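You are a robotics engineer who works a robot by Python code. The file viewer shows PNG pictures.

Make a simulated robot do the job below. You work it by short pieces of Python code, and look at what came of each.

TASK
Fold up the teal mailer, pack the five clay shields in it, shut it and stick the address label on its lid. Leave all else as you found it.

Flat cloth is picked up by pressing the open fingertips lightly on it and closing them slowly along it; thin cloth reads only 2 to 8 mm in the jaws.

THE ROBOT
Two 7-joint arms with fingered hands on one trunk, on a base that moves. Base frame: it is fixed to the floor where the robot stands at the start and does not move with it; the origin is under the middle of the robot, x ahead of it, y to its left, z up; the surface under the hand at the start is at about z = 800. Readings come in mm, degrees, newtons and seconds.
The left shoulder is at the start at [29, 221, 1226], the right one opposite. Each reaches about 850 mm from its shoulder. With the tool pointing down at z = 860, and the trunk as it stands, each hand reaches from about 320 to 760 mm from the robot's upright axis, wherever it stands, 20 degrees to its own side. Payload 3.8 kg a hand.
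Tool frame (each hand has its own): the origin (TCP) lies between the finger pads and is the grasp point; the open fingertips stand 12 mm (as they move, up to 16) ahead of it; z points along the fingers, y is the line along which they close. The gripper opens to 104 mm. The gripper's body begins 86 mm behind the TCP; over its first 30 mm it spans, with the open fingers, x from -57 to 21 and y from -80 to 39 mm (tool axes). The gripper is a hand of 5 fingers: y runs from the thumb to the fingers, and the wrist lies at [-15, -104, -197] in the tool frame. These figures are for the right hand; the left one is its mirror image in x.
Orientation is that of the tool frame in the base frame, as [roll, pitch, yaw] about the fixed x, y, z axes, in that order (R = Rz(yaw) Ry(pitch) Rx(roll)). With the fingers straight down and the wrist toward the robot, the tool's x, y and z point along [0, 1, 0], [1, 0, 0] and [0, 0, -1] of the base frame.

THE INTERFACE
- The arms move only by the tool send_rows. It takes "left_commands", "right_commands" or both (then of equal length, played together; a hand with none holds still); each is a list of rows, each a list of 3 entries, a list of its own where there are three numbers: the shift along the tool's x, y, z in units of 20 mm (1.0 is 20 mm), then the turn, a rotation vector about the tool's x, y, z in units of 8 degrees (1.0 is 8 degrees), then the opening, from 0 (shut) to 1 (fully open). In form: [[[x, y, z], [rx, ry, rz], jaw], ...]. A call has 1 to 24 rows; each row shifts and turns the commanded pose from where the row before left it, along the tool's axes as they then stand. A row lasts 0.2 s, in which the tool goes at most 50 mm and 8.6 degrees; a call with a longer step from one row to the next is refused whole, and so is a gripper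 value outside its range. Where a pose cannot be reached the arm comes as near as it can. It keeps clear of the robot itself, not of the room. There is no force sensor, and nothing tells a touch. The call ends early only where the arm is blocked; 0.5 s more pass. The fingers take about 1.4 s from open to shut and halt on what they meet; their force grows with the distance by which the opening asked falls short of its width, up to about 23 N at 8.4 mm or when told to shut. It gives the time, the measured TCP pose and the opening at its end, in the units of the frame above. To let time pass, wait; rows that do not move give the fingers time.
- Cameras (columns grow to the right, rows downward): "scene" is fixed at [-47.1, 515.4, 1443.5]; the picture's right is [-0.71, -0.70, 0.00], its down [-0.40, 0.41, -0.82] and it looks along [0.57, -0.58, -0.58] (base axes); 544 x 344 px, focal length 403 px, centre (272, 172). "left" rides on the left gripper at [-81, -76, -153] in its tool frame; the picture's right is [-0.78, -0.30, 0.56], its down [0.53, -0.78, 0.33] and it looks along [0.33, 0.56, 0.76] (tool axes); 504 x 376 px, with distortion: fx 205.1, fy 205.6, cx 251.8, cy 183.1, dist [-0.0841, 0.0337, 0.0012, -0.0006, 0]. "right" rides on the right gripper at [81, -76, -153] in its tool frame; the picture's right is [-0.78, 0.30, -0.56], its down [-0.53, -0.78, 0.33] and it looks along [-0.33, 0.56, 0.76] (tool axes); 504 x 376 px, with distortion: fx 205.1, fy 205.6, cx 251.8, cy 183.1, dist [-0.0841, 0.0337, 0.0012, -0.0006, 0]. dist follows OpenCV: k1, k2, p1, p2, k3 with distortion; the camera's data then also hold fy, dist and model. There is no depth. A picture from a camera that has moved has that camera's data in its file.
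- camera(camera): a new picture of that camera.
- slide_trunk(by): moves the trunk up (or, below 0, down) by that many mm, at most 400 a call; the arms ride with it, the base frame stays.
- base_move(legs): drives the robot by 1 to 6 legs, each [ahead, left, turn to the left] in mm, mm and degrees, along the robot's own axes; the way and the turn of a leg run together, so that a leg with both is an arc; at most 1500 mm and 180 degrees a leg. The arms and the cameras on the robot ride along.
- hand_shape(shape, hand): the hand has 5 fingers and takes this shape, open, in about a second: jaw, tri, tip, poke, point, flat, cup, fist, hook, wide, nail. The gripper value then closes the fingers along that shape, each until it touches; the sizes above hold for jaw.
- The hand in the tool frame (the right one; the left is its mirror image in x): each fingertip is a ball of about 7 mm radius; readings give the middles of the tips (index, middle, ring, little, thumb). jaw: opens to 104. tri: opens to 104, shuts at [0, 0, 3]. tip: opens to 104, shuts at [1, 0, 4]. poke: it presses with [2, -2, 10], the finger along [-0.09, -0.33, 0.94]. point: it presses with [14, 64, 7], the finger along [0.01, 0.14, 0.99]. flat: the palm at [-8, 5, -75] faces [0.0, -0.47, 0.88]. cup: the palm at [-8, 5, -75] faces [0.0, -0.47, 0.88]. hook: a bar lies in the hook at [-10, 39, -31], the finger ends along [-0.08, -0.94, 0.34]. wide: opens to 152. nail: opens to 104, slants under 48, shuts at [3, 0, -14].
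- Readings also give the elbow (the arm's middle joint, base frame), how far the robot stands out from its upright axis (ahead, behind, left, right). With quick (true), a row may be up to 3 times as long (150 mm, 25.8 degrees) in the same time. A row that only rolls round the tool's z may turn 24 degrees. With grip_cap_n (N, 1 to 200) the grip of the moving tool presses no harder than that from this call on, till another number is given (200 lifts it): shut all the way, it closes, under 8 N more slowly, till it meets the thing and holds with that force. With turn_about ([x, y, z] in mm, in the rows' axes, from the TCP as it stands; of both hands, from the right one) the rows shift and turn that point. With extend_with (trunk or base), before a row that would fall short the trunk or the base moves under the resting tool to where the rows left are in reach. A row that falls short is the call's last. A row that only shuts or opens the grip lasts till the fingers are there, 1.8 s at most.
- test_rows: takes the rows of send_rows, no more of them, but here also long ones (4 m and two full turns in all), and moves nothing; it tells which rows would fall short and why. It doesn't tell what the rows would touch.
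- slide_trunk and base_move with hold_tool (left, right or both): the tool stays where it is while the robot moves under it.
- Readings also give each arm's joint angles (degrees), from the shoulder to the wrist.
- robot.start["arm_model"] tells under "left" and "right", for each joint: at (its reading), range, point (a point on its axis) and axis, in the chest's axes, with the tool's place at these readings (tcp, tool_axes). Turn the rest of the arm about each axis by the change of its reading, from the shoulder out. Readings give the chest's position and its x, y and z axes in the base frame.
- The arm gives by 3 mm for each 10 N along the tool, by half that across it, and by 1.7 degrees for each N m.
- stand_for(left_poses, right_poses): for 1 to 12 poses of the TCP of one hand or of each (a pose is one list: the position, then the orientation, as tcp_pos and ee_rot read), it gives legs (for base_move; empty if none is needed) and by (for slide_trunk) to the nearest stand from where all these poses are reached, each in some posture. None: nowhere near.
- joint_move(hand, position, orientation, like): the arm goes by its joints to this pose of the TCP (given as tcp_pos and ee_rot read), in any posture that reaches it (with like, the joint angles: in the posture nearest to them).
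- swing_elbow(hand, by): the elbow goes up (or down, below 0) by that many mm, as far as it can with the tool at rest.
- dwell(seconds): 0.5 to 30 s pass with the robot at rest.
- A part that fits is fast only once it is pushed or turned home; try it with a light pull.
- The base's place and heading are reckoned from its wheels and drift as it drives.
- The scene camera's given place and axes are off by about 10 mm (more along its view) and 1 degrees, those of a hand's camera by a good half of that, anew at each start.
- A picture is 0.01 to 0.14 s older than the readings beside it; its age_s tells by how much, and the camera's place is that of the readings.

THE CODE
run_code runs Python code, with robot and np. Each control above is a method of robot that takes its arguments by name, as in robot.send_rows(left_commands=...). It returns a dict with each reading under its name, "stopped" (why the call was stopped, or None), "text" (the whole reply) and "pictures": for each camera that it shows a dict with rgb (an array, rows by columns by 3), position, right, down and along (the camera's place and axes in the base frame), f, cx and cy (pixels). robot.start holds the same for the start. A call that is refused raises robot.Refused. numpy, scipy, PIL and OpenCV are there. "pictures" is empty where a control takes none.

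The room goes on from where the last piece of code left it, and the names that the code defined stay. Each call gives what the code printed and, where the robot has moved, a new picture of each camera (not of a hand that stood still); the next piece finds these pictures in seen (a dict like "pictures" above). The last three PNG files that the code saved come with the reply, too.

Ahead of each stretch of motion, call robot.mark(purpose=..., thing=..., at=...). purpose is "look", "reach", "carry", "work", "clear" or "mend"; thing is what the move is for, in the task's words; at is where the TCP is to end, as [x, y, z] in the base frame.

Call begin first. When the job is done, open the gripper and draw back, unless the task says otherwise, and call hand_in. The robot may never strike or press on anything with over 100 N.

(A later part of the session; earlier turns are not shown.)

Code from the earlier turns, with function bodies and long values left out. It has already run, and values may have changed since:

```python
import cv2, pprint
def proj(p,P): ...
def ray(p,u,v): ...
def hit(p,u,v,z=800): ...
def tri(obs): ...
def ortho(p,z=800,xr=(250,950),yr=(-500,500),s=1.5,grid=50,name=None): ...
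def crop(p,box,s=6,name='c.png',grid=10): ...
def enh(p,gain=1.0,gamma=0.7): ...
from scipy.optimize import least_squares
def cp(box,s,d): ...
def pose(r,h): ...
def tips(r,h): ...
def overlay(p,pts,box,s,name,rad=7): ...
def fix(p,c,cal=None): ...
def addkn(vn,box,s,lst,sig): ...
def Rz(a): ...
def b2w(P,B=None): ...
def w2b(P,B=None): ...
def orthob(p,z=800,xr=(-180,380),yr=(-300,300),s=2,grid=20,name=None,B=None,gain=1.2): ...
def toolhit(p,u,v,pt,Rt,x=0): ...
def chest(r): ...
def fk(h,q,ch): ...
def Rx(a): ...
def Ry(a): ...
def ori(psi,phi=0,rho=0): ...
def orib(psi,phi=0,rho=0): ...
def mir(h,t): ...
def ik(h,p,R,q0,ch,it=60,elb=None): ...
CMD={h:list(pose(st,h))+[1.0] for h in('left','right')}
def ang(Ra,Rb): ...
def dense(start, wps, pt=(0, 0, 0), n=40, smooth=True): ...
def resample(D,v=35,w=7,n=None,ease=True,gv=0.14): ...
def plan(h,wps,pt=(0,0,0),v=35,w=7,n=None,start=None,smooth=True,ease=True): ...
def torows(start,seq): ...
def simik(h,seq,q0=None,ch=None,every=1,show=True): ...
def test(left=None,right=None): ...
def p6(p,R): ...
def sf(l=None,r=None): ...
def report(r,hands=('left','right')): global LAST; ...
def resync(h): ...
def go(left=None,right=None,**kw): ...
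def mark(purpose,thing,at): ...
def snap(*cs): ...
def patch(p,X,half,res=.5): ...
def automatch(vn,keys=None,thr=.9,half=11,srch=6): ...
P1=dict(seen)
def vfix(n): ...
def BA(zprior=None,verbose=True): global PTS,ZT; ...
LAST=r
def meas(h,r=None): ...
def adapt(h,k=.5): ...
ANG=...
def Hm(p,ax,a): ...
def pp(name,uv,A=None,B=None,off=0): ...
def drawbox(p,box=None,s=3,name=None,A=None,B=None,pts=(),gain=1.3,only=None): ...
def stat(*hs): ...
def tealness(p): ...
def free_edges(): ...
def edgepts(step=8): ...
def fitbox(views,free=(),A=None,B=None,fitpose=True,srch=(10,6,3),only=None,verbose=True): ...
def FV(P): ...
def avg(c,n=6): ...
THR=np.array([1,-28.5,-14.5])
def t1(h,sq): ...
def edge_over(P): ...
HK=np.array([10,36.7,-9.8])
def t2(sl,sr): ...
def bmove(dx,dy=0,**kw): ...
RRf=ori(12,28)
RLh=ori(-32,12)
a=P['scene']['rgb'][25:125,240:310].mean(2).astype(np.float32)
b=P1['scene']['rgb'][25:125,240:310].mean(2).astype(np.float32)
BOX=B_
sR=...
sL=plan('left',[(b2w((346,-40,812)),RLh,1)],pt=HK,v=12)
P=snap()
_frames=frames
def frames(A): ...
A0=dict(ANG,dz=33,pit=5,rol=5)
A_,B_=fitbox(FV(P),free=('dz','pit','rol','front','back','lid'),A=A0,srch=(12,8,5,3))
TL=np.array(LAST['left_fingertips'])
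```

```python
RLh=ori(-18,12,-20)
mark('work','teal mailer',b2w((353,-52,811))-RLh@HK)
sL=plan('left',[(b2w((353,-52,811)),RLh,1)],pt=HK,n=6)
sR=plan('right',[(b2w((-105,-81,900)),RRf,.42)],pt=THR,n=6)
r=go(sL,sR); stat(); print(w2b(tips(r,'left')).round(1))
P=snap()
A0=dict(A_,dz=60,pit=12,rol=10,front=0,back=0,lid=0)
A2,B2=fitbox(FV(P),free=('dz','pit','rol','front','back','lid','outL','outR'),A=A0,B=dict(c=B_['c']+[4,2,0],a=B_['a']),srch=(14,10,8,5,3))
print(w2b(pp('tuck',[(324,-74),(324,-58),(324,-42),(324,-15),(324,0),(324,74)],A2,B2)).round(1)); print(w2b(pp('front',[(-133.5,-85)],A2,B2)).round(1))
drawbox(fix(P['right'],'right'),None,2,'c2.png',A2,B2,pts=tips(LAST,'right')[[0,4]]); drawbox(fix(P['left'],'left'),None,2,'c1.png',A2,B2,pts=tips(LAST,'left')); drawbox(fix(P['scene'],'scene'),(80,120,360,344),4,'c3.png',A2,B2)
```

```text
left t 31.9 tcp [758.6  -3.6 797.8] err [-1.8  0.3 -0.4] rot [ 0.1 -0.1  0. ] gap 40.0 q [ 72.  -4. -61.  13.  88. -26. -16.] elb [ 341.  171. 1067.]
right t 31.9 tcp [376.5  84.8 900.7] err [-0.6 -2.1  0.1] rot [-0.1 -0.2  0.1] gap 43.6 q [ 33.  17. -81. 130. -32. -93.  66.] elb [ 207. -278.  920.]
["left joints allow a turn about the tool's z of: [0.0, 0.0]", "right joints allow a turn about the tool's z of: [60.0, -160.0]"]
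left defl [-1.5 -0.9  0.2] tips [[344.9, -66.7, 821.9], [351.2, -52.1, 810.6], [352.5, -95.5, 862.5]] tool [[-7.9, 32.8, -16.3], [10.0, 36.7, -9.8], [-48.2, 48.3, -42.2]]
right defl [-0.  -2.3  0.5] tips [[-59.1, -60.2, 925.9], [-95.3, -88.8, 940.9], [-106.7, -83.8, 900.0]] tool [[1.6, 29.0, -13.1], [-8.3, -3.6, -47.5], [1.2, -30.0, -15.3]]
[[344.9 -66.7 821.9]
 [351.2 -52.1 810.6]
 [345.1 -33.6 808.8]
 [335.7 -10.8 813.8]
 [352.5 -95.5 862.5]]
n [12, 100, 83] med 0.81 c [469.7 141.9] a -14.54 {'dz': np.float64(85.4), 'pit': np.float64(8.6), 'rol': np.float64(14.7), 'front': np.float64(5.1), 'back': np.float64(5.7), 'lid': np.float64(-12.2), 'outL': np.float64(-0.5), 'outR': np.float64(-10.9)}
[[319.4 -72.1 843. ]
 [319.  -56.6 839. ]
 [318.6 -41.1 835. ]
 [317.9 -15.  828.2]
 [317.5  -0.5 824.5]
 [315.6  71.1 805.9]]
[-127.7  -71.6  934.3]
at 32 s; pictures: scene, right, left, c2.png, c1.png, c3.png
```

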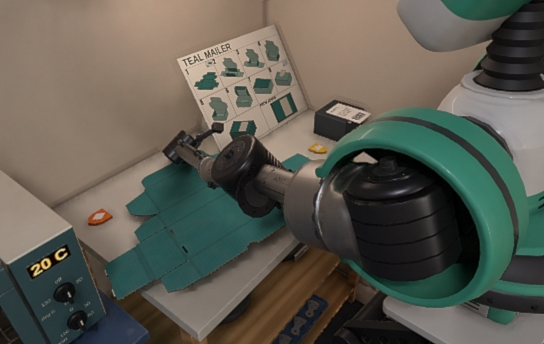

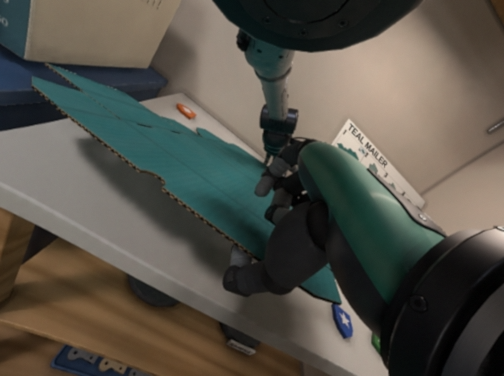

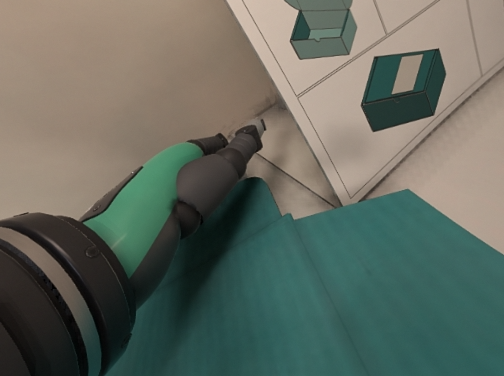

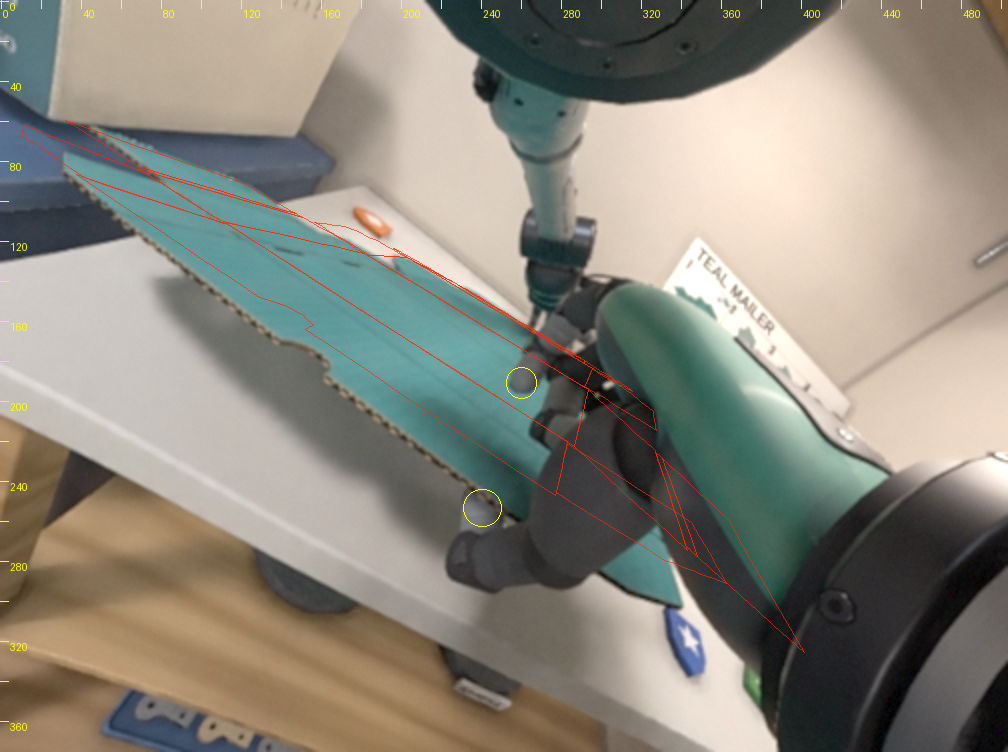

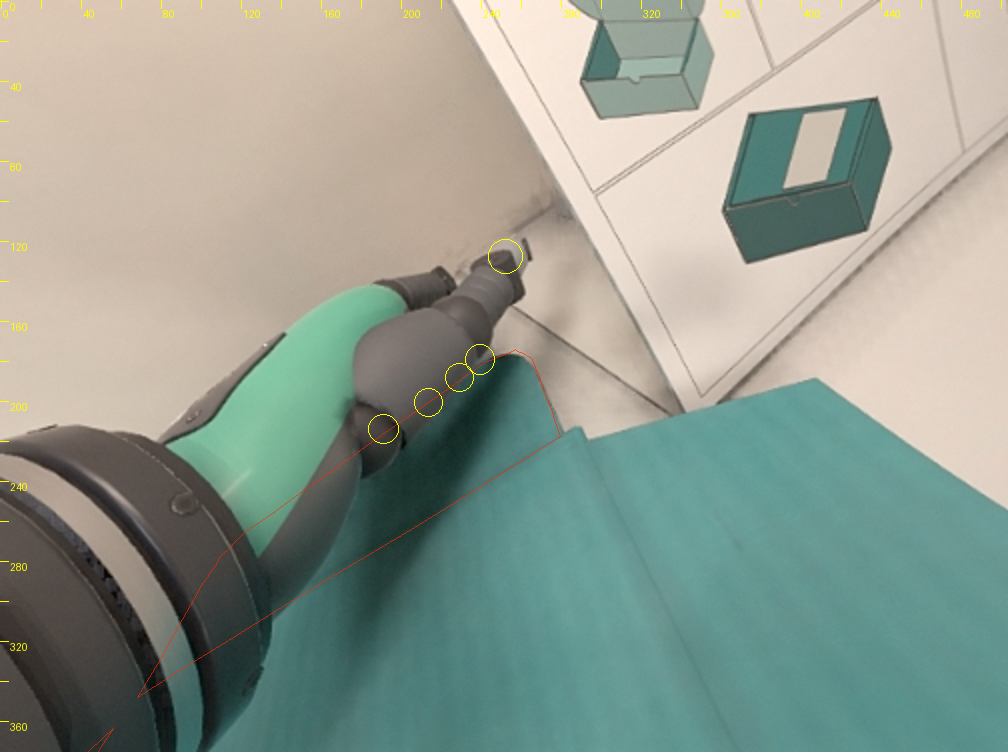

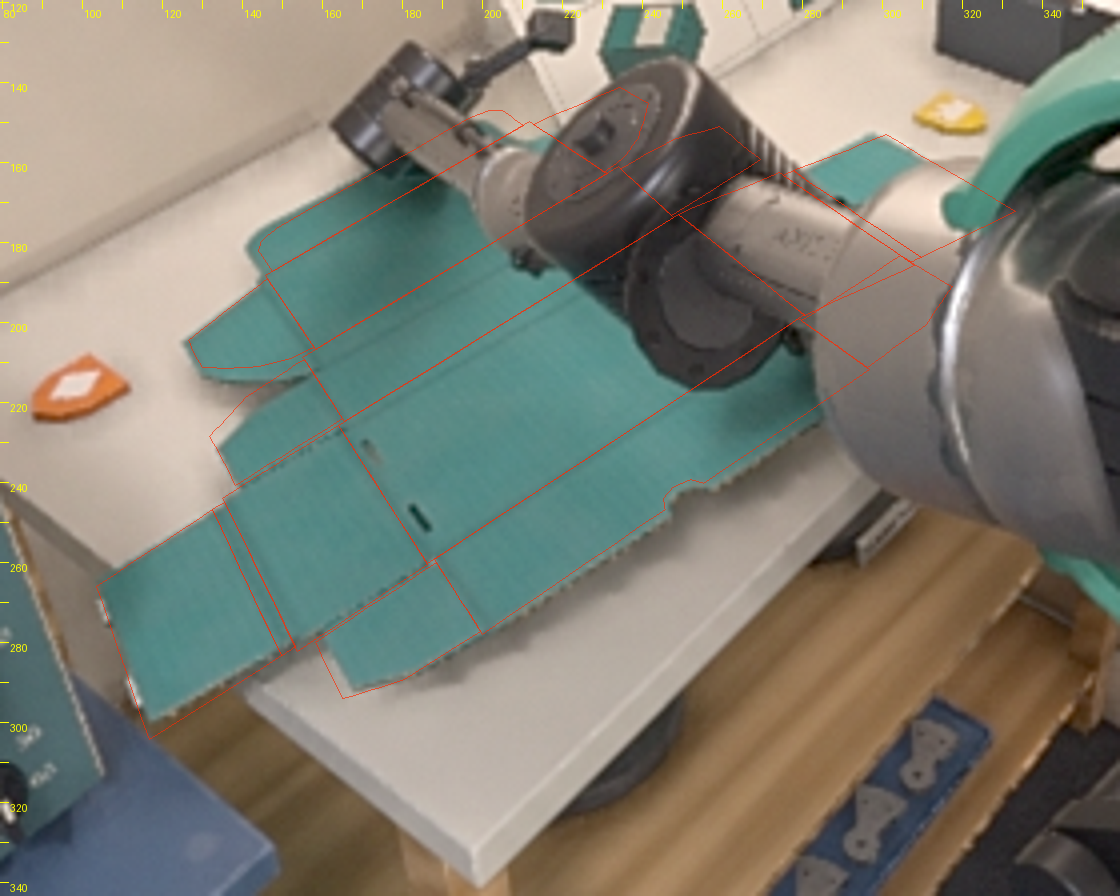

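```python
def fitpts(obs,free=(),A=None,B=None,fitpose=True,known=(),verbose=True):
    # obs: (picture, panel, (u,v), (px,py)); known: (panel,(u,v),axis,value,sig)
    A=dict(A or ANG); B=B or BOX
    def unpack(x):
        A2=dict(A); A2.update({k:x[3+i] for i,k in enumerate(free)}); return A2,dict(c=np.array([x[0],x[1],0]),a=x[2])
    x0=np.array([B['c'][0],B['c'][1],B['a']]+[A[k] for k in free],float)
    def res(x):
        A2,B2=unpack(x)
        return np.concatenate([proj(p,pp(n,uv,A2,B2))-px for p,n,uv,px in obs]+[[(pp(n,uv,A2,B2)[ax]-val)/sg] for n,uv,ax,val,sg in known]+[(x[:3]-x0[:3])*(.02 if fitpose else 100),(x[3:]-x0[3:])*.01])
    s=least_squares(res,x0,loss='soft_l1'); A2,B2=unpack(s.x)
    if verbose: print('res',np.linalg.norm(s.fun[:2*len(obs)].reshape(-1,2),axis=1).round(1),'c',B2['c'][:2].round(1),'a %.2f'%B2['a'],{k:round(float(A2[k]),1) for k in free})
    return A2,B2
pl,pr,ps=[fix(P[c],c) for c in('left','right','scene')]
ob=[(pl,'wingR',(237,-155),(407.5,189)),(pl,'lid',(263.5,-97),(289.5,213.5)),(pl,'tuck',(263.5,-92),(281.5,216)),
    (pr,'front',(-133.5,10.5),(140,171)),(pr,'front',(-133.5,-10.5),(162,188)),(pr,'earFL',(-116,167.5),(32,85)),(pr,'inR',(-61,-247.5),(340,302)),
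    (ps,'wingL',(237,155),(125.5,205)),(ps,'base',(35,102),(171.5,231.5)),(ps,'base',(-35,102),(184.5,248.5)),(ps,'front',(-133.5,10.5),(246,246)),(ps,'inL',(-61,247.5),(116.5,299.5)),(ps,'inL',(61,247.5),(103,266)),(ps,'inR',(61,-247.5),(297.5,153))]
A2,B2=fitpts(ob,('dz','pit','rol','front','back','lid','outL','outR'),A0,B_)
print(w2b(pp('tuck',[(324,-74),(324,-58),(324,-42),(324,-15),(324,0),(324,74)],A2,B2)).round(1)); print(w2b(pp('front',[(-133.5,-85)],A2,B2)).round(1))
drawbox(pl,None,2,'c1.png',A2,B2,pts=tips(LAST,'left'))
```

```text
res [ 0.2  1.3  1.2  1.3  1.2  2.5 48.1  3.1  0.2  1.   2.3  1.1  3.   0.7] c [483.3 134.4] a -13.52 {'dz': 69.7, 'pit': 7.9, 'rol': 12.9, 'front': 2.4, 'back': -17.6, 'lid': 20.0, 'outL': 1.0, 'outR': -7.1}
[[334.7 -69.9 832.6]
 [334.2 -54.3 829. ]
 [333.6 -38.7 825.5]
 [332.7 -12.4 819.5]
 [332.1   2.3 816.2]
 [329.5  74.4 799.9]]
[-112.8  -79.4  911.5]
at 32 s; pictures: c1.png
```

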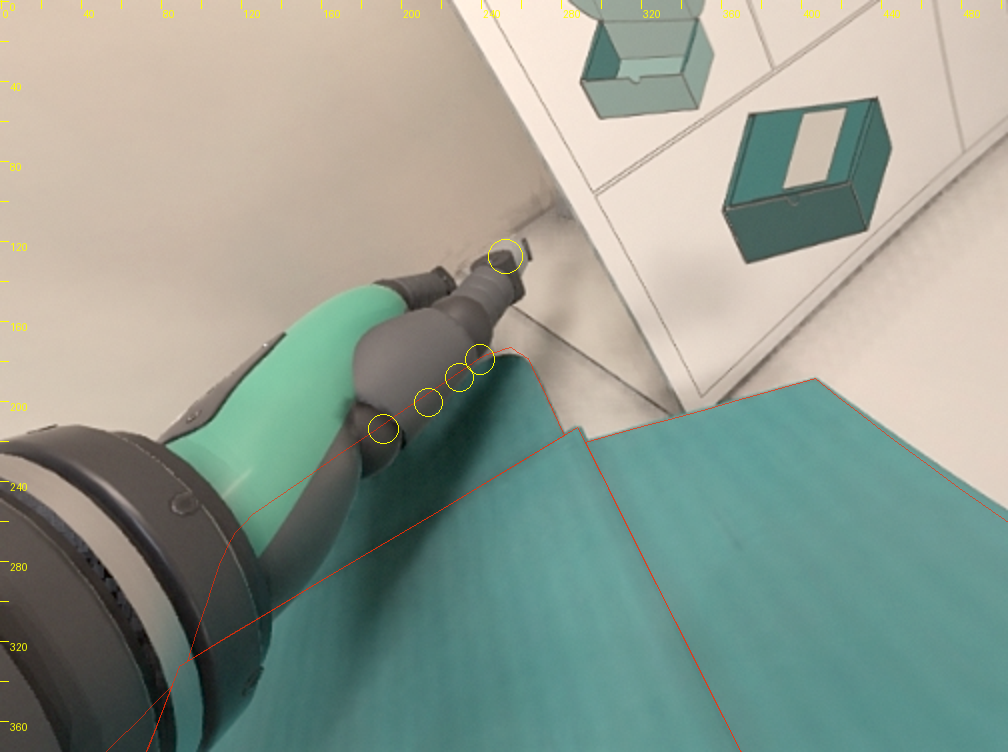

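```python
RL2=ori(-24,10,-17)
mark('work','teal mailer',b2w((319,-50,822))-RL2@HK)
sL=plan('left',[(b2w((333,-52,811)),RLh,1),(b2w((319,-50,820)),RL2,1)],pt=HK,v=10,w=4)
n0=len(sL)
sR=[tuple(CMD['right'])]*n0+plan('right',[(b2w((-113,-83,860)),RRf,.42),(b2w((-119,-85,805)),RRf,.42),(b2w((-124,-86,789)),RRf,.42),(b2w((-152,-96,788)),RRf,.42)],pt=THR,v=22)
t2(sL,sR)
r=go(sL,sR); stat(); print(w2b(tips(r,'left')).round(1))
P=snap()
A2,B2=fitbox(FV(P),free=('dz','pit','rol','back','lid'),A=dict(ANG,dz=5,pit=-3),B=dict(c=BOX['c']+[5,0,0],a=BOX['a']),srch=(12,8,5,3))
print(w2b(pp('tuck',[(324,-74),(324,-15),(324,74)],A2,B2)).round(1))
drawbox(fix(P['right'],'right'),None,2,'c2.png',A2,B2,pts=tips(LAST,'right')[[0,4]]); drawbox(fix(P['left'],'left'),None,2,'c1.png',A2,B2,pts=tips(LAST,'left')); drawbox(fix(P['scene'],'scene'),(80,120,360,344),4,'c3.png',A2,B2)
```

```text
14 ['every row is in reach']
left t 35.5 tcp [727.7   9.8 808.5] err [ 0.2 -1.4  0.9] rot [-0.1 -0.2  0.1] gap 40.0 q [ 72.  14. -79.  44.  84. -28.   4.] elb [ 339.  259. 1059.]
right t 35.5 tcp [327.3  82.7 789.6] err [-0.6 -0.9  1. ] rot [-0.1 -0.2  0.1] gap 43.6 q [ 26.  21. -92. 119. -46. -86.  81.] elb [ 168. -298.  906.]
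["left joints allow a turn about the tool's z of: [0.0, 0.0]", "right joints allow a turn about the tool's z of: [70.0, -130.0]"]
left defl [ 0.  -1.6  1.1] tips [[311.8, -66.1, 831.7], [319.5, -51.3, 821.0], [317.0, -97.3, 870.5]] tool [[-8.4, 32.8, -16.1], [10.0, 36.7, -9.8], [-48.2, 48.3, -42.2]]
right defl [-0.5 -1.   1.2] tips [[-106.4, -74.0, 814.8], [-142.6, -102.6, 829.8], [-153.9, -97.6, 788.9]] tool [[1.6, 29.0, -13.1], [-8.3, -3.6, -47.5], [1.2, -30.0, -15.3]]
[[311.8 -66.1 831.7]
 [319.5 -51.3 821. ]
 [315.6 -32.1 820.4]
 [307.9  -8.6 827. ]
 [317.  -97.3 870.5]]
n [25, 67, 110] med 0.36 c [460.2 140.6] a -12.17 {'dz': np.float64(4.8), 'pit': np.float64(-2.1), 'rol': np.float64(-0.3), 'back': np.float64(1.1), 'lid': np.float64(5.5)}
[[315.7 -60.9 841.7]
 [314.1  -2.  842. ]
 [311.5  87.  842.4]]
at 36 s; pictures: scene, right, left, c2.png, c1.png, c3.png
```

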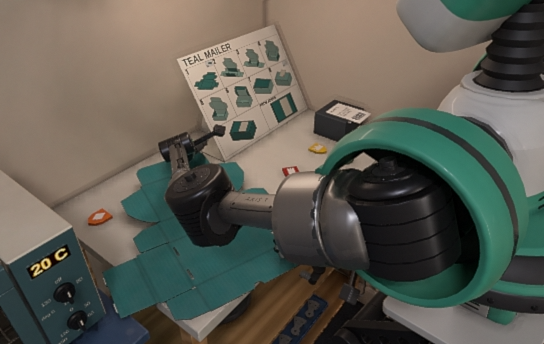

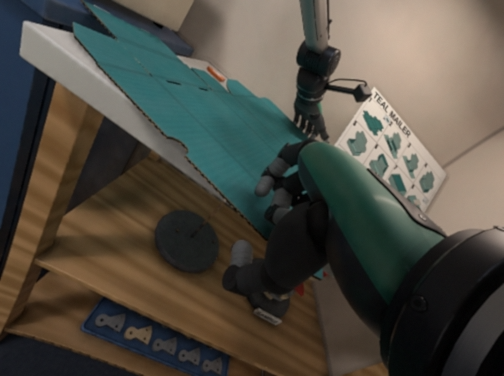

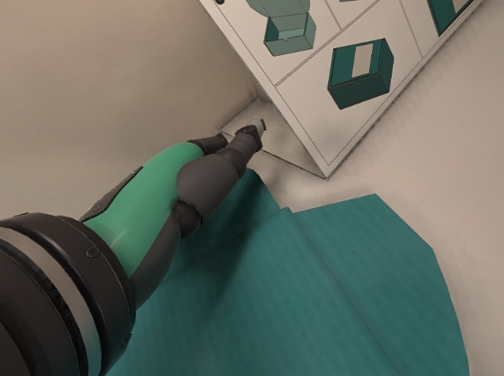

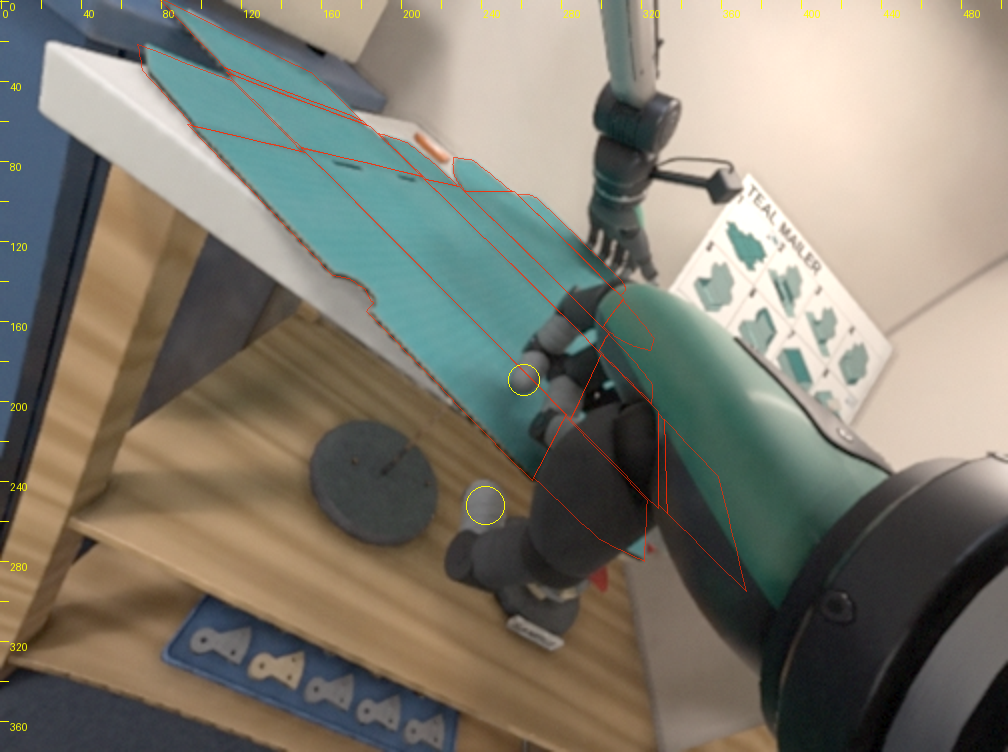

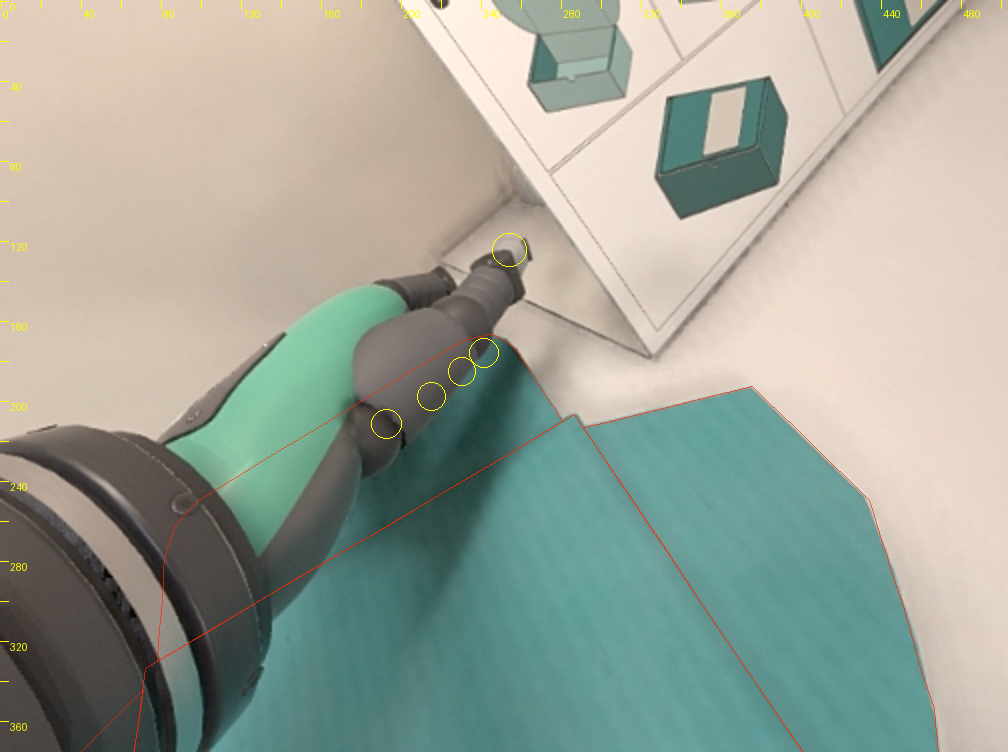

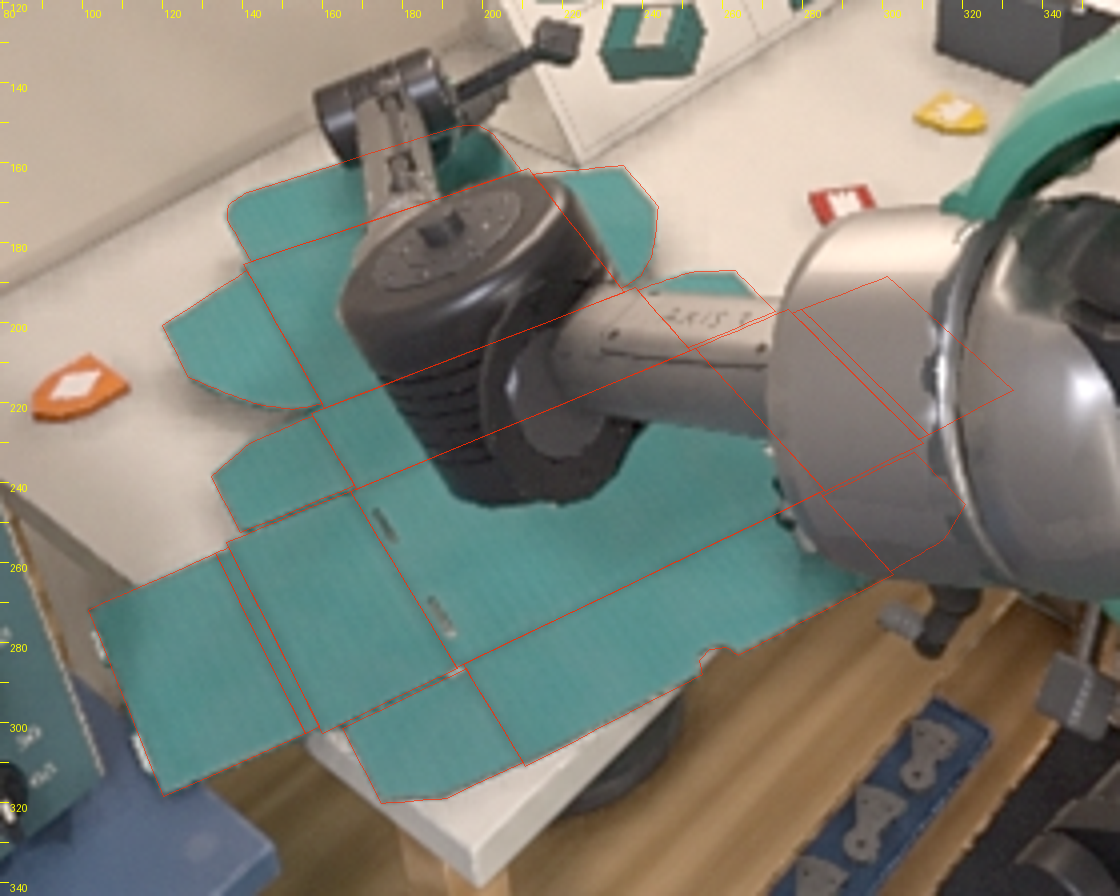

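```python
BOX=B2; adapt('right',.5); adapt('left',.5)
IOR=np.array([0.1,58,2.8]); RH=ori(25,-5)
tR=b2w((2,-35,807.5)); mark('reach','teal mailer',tR-RH@IOR)
th=CMD['right'][0]+CMD['right'][1]@THR
s1=plan('right',[(th+[-5,-1,14],RRf,.42),(th+[2,0,42],RRf,.45)],pt=THR,v=22,ease=False)
s2=plan('right',[(b2w((-25,-45,850)),ori(21,5),.85),(tR+[0,0,18],RH,1)],pt=IOR,start=s1[-1],v=30,ease=False)
s3=plan('right',[(tR,RH,1)],pt=IOR,start=s2[-1],v=8)
sR=s1+s2+s3
print([ (w2b(p+R@np.array([0,-60,2])).round().tolist()) for p,R,g in sR[len(s1):]])
t2(None,sR)
r=go(None,sR); stat()
P=snap()
A2,B2=fitbox(FV(P),free=('back','lid','tuck'),A=dict(ANG,back=6,lid=3),srch=(12,8,5,3))
print(w2b(pp('tuck',[(324,-74),(324,-15),(324,74)],A2,B2)).round(1)); print(w2b(tips(r,'left')).round(1))
```

```text
[[-158.0, -108.0, 811.0], [-149.0, -109.0, 821.0], [-139.0, -110.0, 830.0], [-126.0, -110.0, 839.0], [-110.0, -108.0, 842.0], [-92.0, -106.0, 837.0], [-92.0, -106.0, 834.0], [-92.0, -106.0, 828.0], [-92.0, -106.0, 822.0], [-92.0, -106.0, 819.0]]
13 ['every row is in reach']
left t 38.6 tcp [727.8   9.6 808.7] err [ 0.5 -0.8  0.6] rot [-0.1 -0.1  0. ] gap 40.0 q [ 72.  14. -79.  44.  84. -28.   4.] elb [ 341.  262. 1060.]
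right t 38.6 tcp [402.5  79.8 814.5] err [-0.2 -1.8 -0.8] rot [ 0.3 -0.2 -0.1] gap 104.1 q [ 37.  15. -65. 114.  12. -88.  46.] elb [ 230. -273.  930.]
["right joints allow a turn about the tool's z of: [50.0, -160.0]"]
left defl [-0.  -0.9  0.4] tips [[317.7, -79.4, 831.9], [325.8, -64.8, 821.2], [322.0, -110.7, 870.7]] tool [[-8.4, 32.8, -16.1], [10.0, 36.7, -9.8], [-48.2, 48.3, -42.2]]
right defl [ 0.3 -2.1  0. ] tips [[3.1, -36.3, 808.3], [-38.2, -78.2, 862.1], [-91.4, -107.7, 817.0]] tool [[0.0, 58.9, 1.4], [-8.3, -3.6, -47.5], [0.1, -59.9, 2.4]]
n [26, 90, 116] med 0.60 c [461.7 140.4] a -12.28 {'back': np.float64(6.7), 'lid': np.float64(1.7), 'tuck': np.float64(5.3)}
[[321.8 -74.5 843.2]
 [321.9 -15.5 843.2]
 [322.   73.5 843.2]]
[[ 317.7  -79.4  831.9]
 [ 325.8  -64.8  821.2]
 [ 322.4  -45.5  820.6]
 [ 315.4  -21.7  827.2]
 [ 322.  -110.7  870.7]]
at 39 s; pictures: scene, right
```

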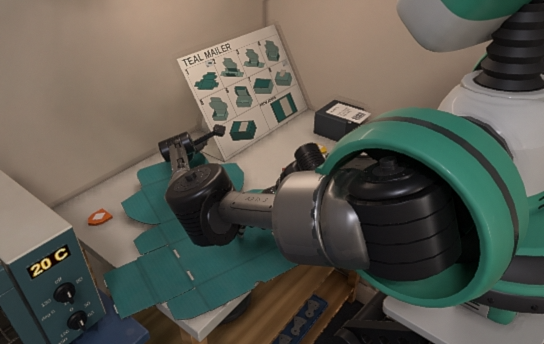

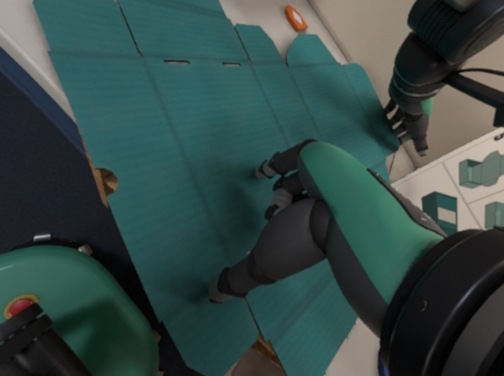

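```python
BOX=B2; ANG.update(A2)
IHK=np.array([-8.2,32.8,-16.2])
def arcB(t,r,v): return b2w((67+r*np.cos(np.radians(t)),v,801+r*np.sin(np.radians(t))))
wp=[(arcB(12,245,-73),ori(-24,10,-17),1),(arcB(22,239,-64),ori(-25,8,-16),1),(arcB(35,237,-56),ori(-26,5,-15),1),(arcB(48,237,-52),ori(-26,2,-14),1)]
mark('work','teal mailer',wp[-1][0]-wp[-1][1]@IHK)
sL=plan('left',wp,pt=IHK,v=22)
sR=[(CMD['right'][0]+[0,0,-2.2],RH,1)]
sL=[tuple(CMD['left'])]+sL
t2(sL,sR)
r=go(sL,sR); stat()
P=snap()
A2,B2=fitbox(FV(P),free=('back','lid','tuck'),A=dict(ANG,back=44,lid=6,tuck=3),srch=(14,10,5,3))
print(w2b(pp('tuck',[(324,-74),(324,-15),(324,74)],A2,B2)).round(1)); print(w2b(tips(r,'left')).round(1))
drawbox(fix(P['right'],'right'),None,2,'c2.png',A2,B2,pts=tips(LAST,'left')); drawbox(fix(P['left'],'left'),None,2,'c1.png',A2,B2,pts=tips(LAST,'left')); drawbox(fix(P['scene'],'scene'),(80,80,360,344),4,'c3.png',A2,B2)
```

```text
11 ['every row is in reach']
left t 41.3 tcp [643.9  60.1 958. ] err [ 0.2  0.9 -0.3] rot [ 0.1 -0.2 -0.3] gap 40.2 q [ 85.  38. -80.  84.  79. -52.  25.] elb [ 318.  377. 1128.]
right t 41.3 tcp [402.7  82.  816.8] err [0.  0.4 3.7] rot [ 0.7 -1.   0.3] gap 97.3 q [ 37.  15. -66. 114.  12. -87.  46.] elb [ 231. -273.  932.]
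["left joints allow a turn about the tool's z of: [70.0, -120.0]", "right joints allow a turn about the tool's z of: [50.0, -220.0]"]
left defl [-0.5  0.4 -0.3] tips [[225.9, -51.5, 977.8], [233.4, -36.5, 966.4], [231.7, -86.3, 1012.2]] tool [[-8.6, 33.3, -17.1], [10.0, 36.7, -9.8], [-48.2, 48.3, -42.2]]
right defl [0.6 0.1 3.9] tips [[-4.9, -39.5, 809.2], [-40.4, -76.6, 864.4], [-92.8, -106.1, 818.4]] tool [[-0.7, 50.7, 4.2], [-8.3, -3.6, -47.5], [0.1, -59.9, 2.4]]
n [54, 48, 82] med 0.64 c [452.8 141.6] a -9.30 {'back': np.float64(41.7), 'lid': np.float64(8.6), 'tuck': np.float64(4.7)}
[[228.9 -62.4 995.9]
 [225.8  -3.5 995.9]
 [221.2  85.4 995.9]]
[[ 225.9  -51.5  977.8]
 [ 233.4  -36.5  966.4]
 [ 231.5  -17.1  967.7]
 [ 228.     5.7  976.6]
 [ 231.7  -86.3 1012.2]]
at 43 s; pictures: scene, right, left, c2.png, c1.png, c3.png
```

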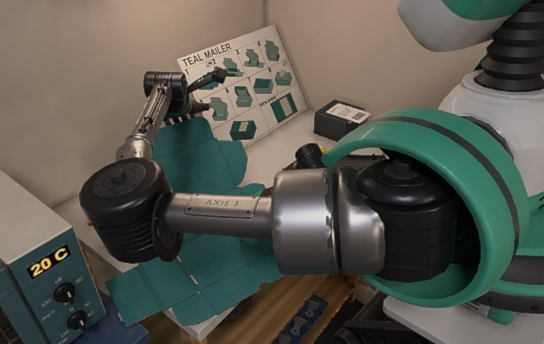

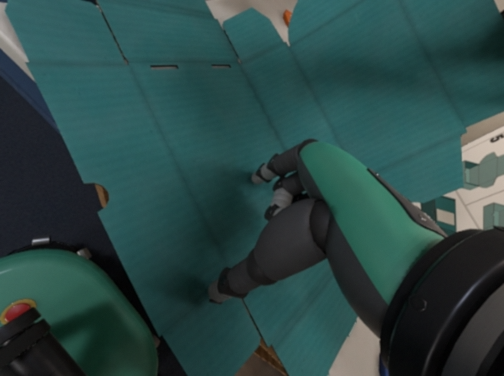

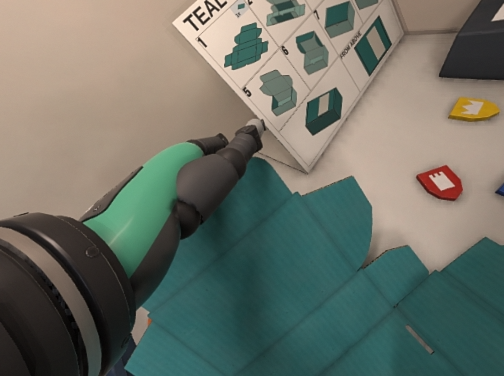

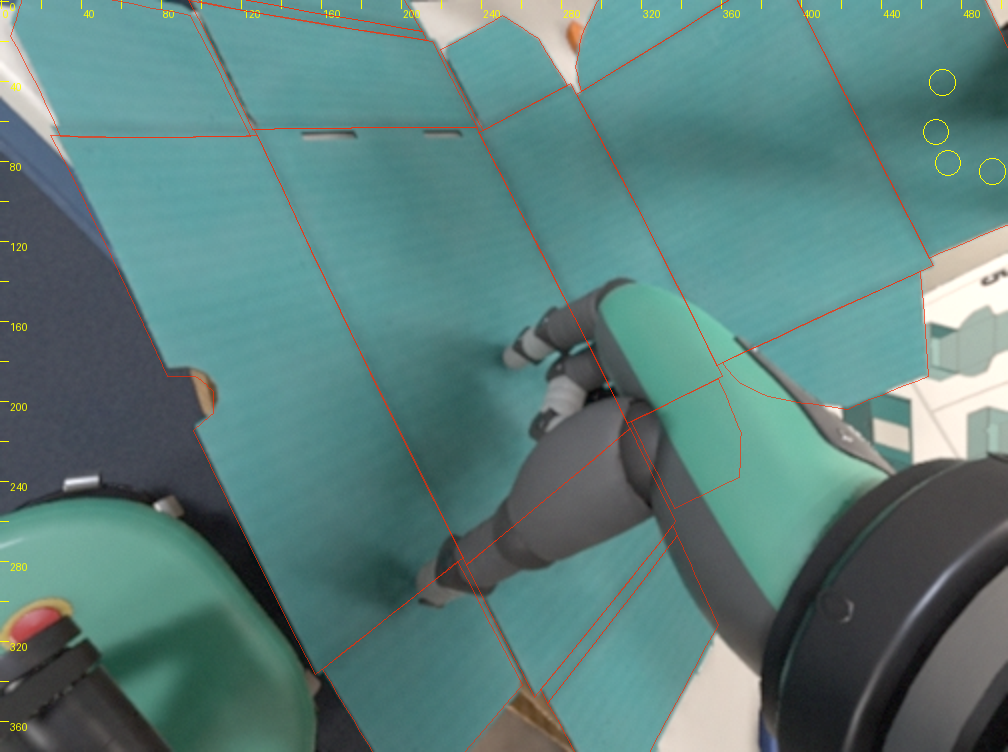

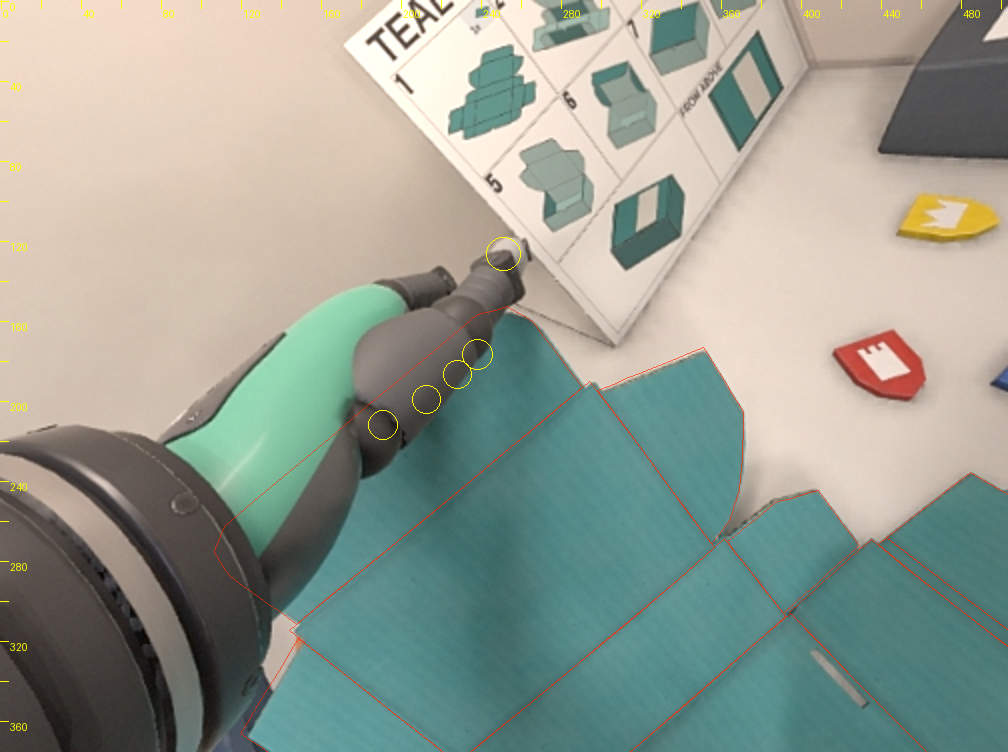

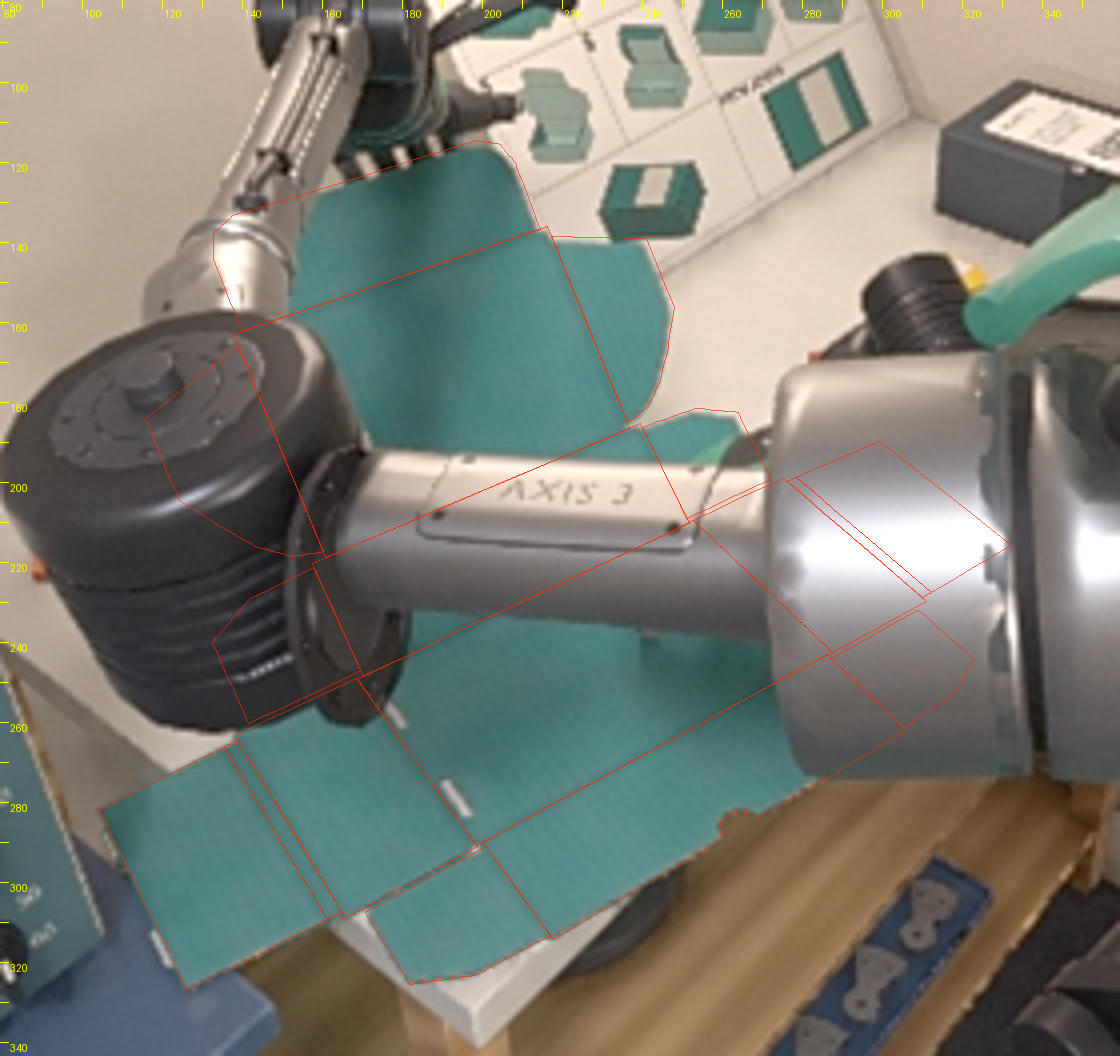

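```python
BOX=B2; ANG.update(A2)
print(w2b(tips(LAST,'left')).round(1))
wp=[(arcB(t,237,v),ori(ps,ph,ro),1) for t,v,ps,ph,ro in((60,-58,-24,-1,-13),(75,-52,-23,-5,-12),(90,-47,-22,-10,-12),(108,-45,-22,-16,-12))]
mark('work','teal mailer',wp[-1][0]-wp[-1][1]@IHK)
sL=plan('left',wp,pt=IHK,v=25)
t2(sL,None); simik('left',sL,every=4)
```

```text
[[ 231.8  -62.9  977.8]
 [ 240.1  -48.4  966.4]
 [ 239.3  -28.8  967.7]
 [ 237.    -5.9  976.6]
 [ 235.8  -98.  1012.2]]
12 ['every row is in reach']
0 [635.  62. 965.] q [ 86.  39. -79.  86.  78. -53.  27.] e0.0 elb [ 315.  381. 1135.] wr [ 562.  164. 1151.]
4 [ 555.   84. 1011.] q [ 91.  49. -78. 105.  80. -64.  37.] e0.0 elb [ 285.  422. 1161.] wr [ 495.  173. 1207.]
8 [ 466.  107. 1027.] q [ 94.  59. -77. 120.  86. -73.  43.] e0.0 elb [ 249.  455. 1172.] wr [ 428.  185. 1233.]
11 [ 408.  118. 1018.] q [ 93.  65. -76. 129.  90. -76.  45.] e0.0 elb [ 225.  471. 1173.] wr [ 388.  191. 1229.]
at 44 s; pictures: scene
```

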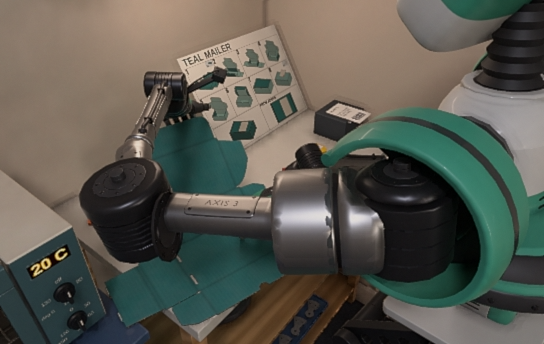

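```python
r=go(sL); stat()
P=snap()
A2,B2=fitbox(FV(P),free=('back','lid','tuck'),A=dict(ANG,back=103,lid=9,tuck=3),srch=(14,10,5,3))
print(w2b(pp('tuck',[(324,-74),(324,-15),(324,74)],A2,B2)).round(1)); print(w2b(tips(r,'left')).round(1))
drawbox(fix(P['right'],'right'),None,2,'c2.png',A2,B2,pts=tips(LAST,'left')); drawbox(fix(P['left'],'left'),None,2,'c1.png',A2,B2,pts=tips(LAST,'left')); drawbox(fix(P['scene'],'scene'),(80,80,360,344),4,'c3.png',A2,B2)
```

```text
left t 48.5 tcp [ 408.1  117.8 1018.9] err [-0.4 -0.1  0.6] rot [-0.2  0.1  0.1] gap 39.9 q [ 93.  65. -76. 129.  90. -76.  46.] elb [ 224.  473. 1172.]
right t 48.5 tcp [402.8  81.7 816.8] err [0.1 0.1 3.7] rot [ 0.7 -0.9  0.1] gap 90.7 q [ 37.  15. -66. 114.  12. -87.  46.] elb [ 231. -273.  932.]
["left joints allow a turn about the tool's z of: [200.0, -160.0]"]
left defl [-0.8 -0.7  1. ] tips [[-8.3, -45.6, 1027.4], [-1.1, -29.6, 1016.1], [7.4, -83.8, 1055.7]] tool [[-9.1, 31.2, -15.9], [10.0, 36.7, -9.8], [-48.2, 48.3, -42.2]]
right defl [ 0.4 -0.1  3.7] tips [[2.2, -39.4, 809.2], [-35.1, -74.5, 864.4], [-89.1, -101.0, 818.5]] tool [[-0.7, 50.7, 4.2], [-8.3, -3.6, -47.5], [0.1, -59.9, 2.4]]
n [154, 17, 101] med 1.04 c [453.9 142.9] a -9.36 {'back': np.float64(117.7), 'lid': np.float64(-7.1), 'tuck': np.float64(-4.8)}
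[[ -25.1  -72.6 1040.8]
 [ -25.1  -13.6 1040.8]
 [ -25.    75.4 1040.8]]
[[  -8.3  -45.6 1027.4]
 [  -1.1  -29.6 1016.1]
 [  -1.3  -10.4 1019.6]
 [  -0.8   11.5 1031.1]
 [   7.4  -83.8 1055.7]]
at 50 s; pictures: scene, right, left, c2.png, c1.png, c3.png
```

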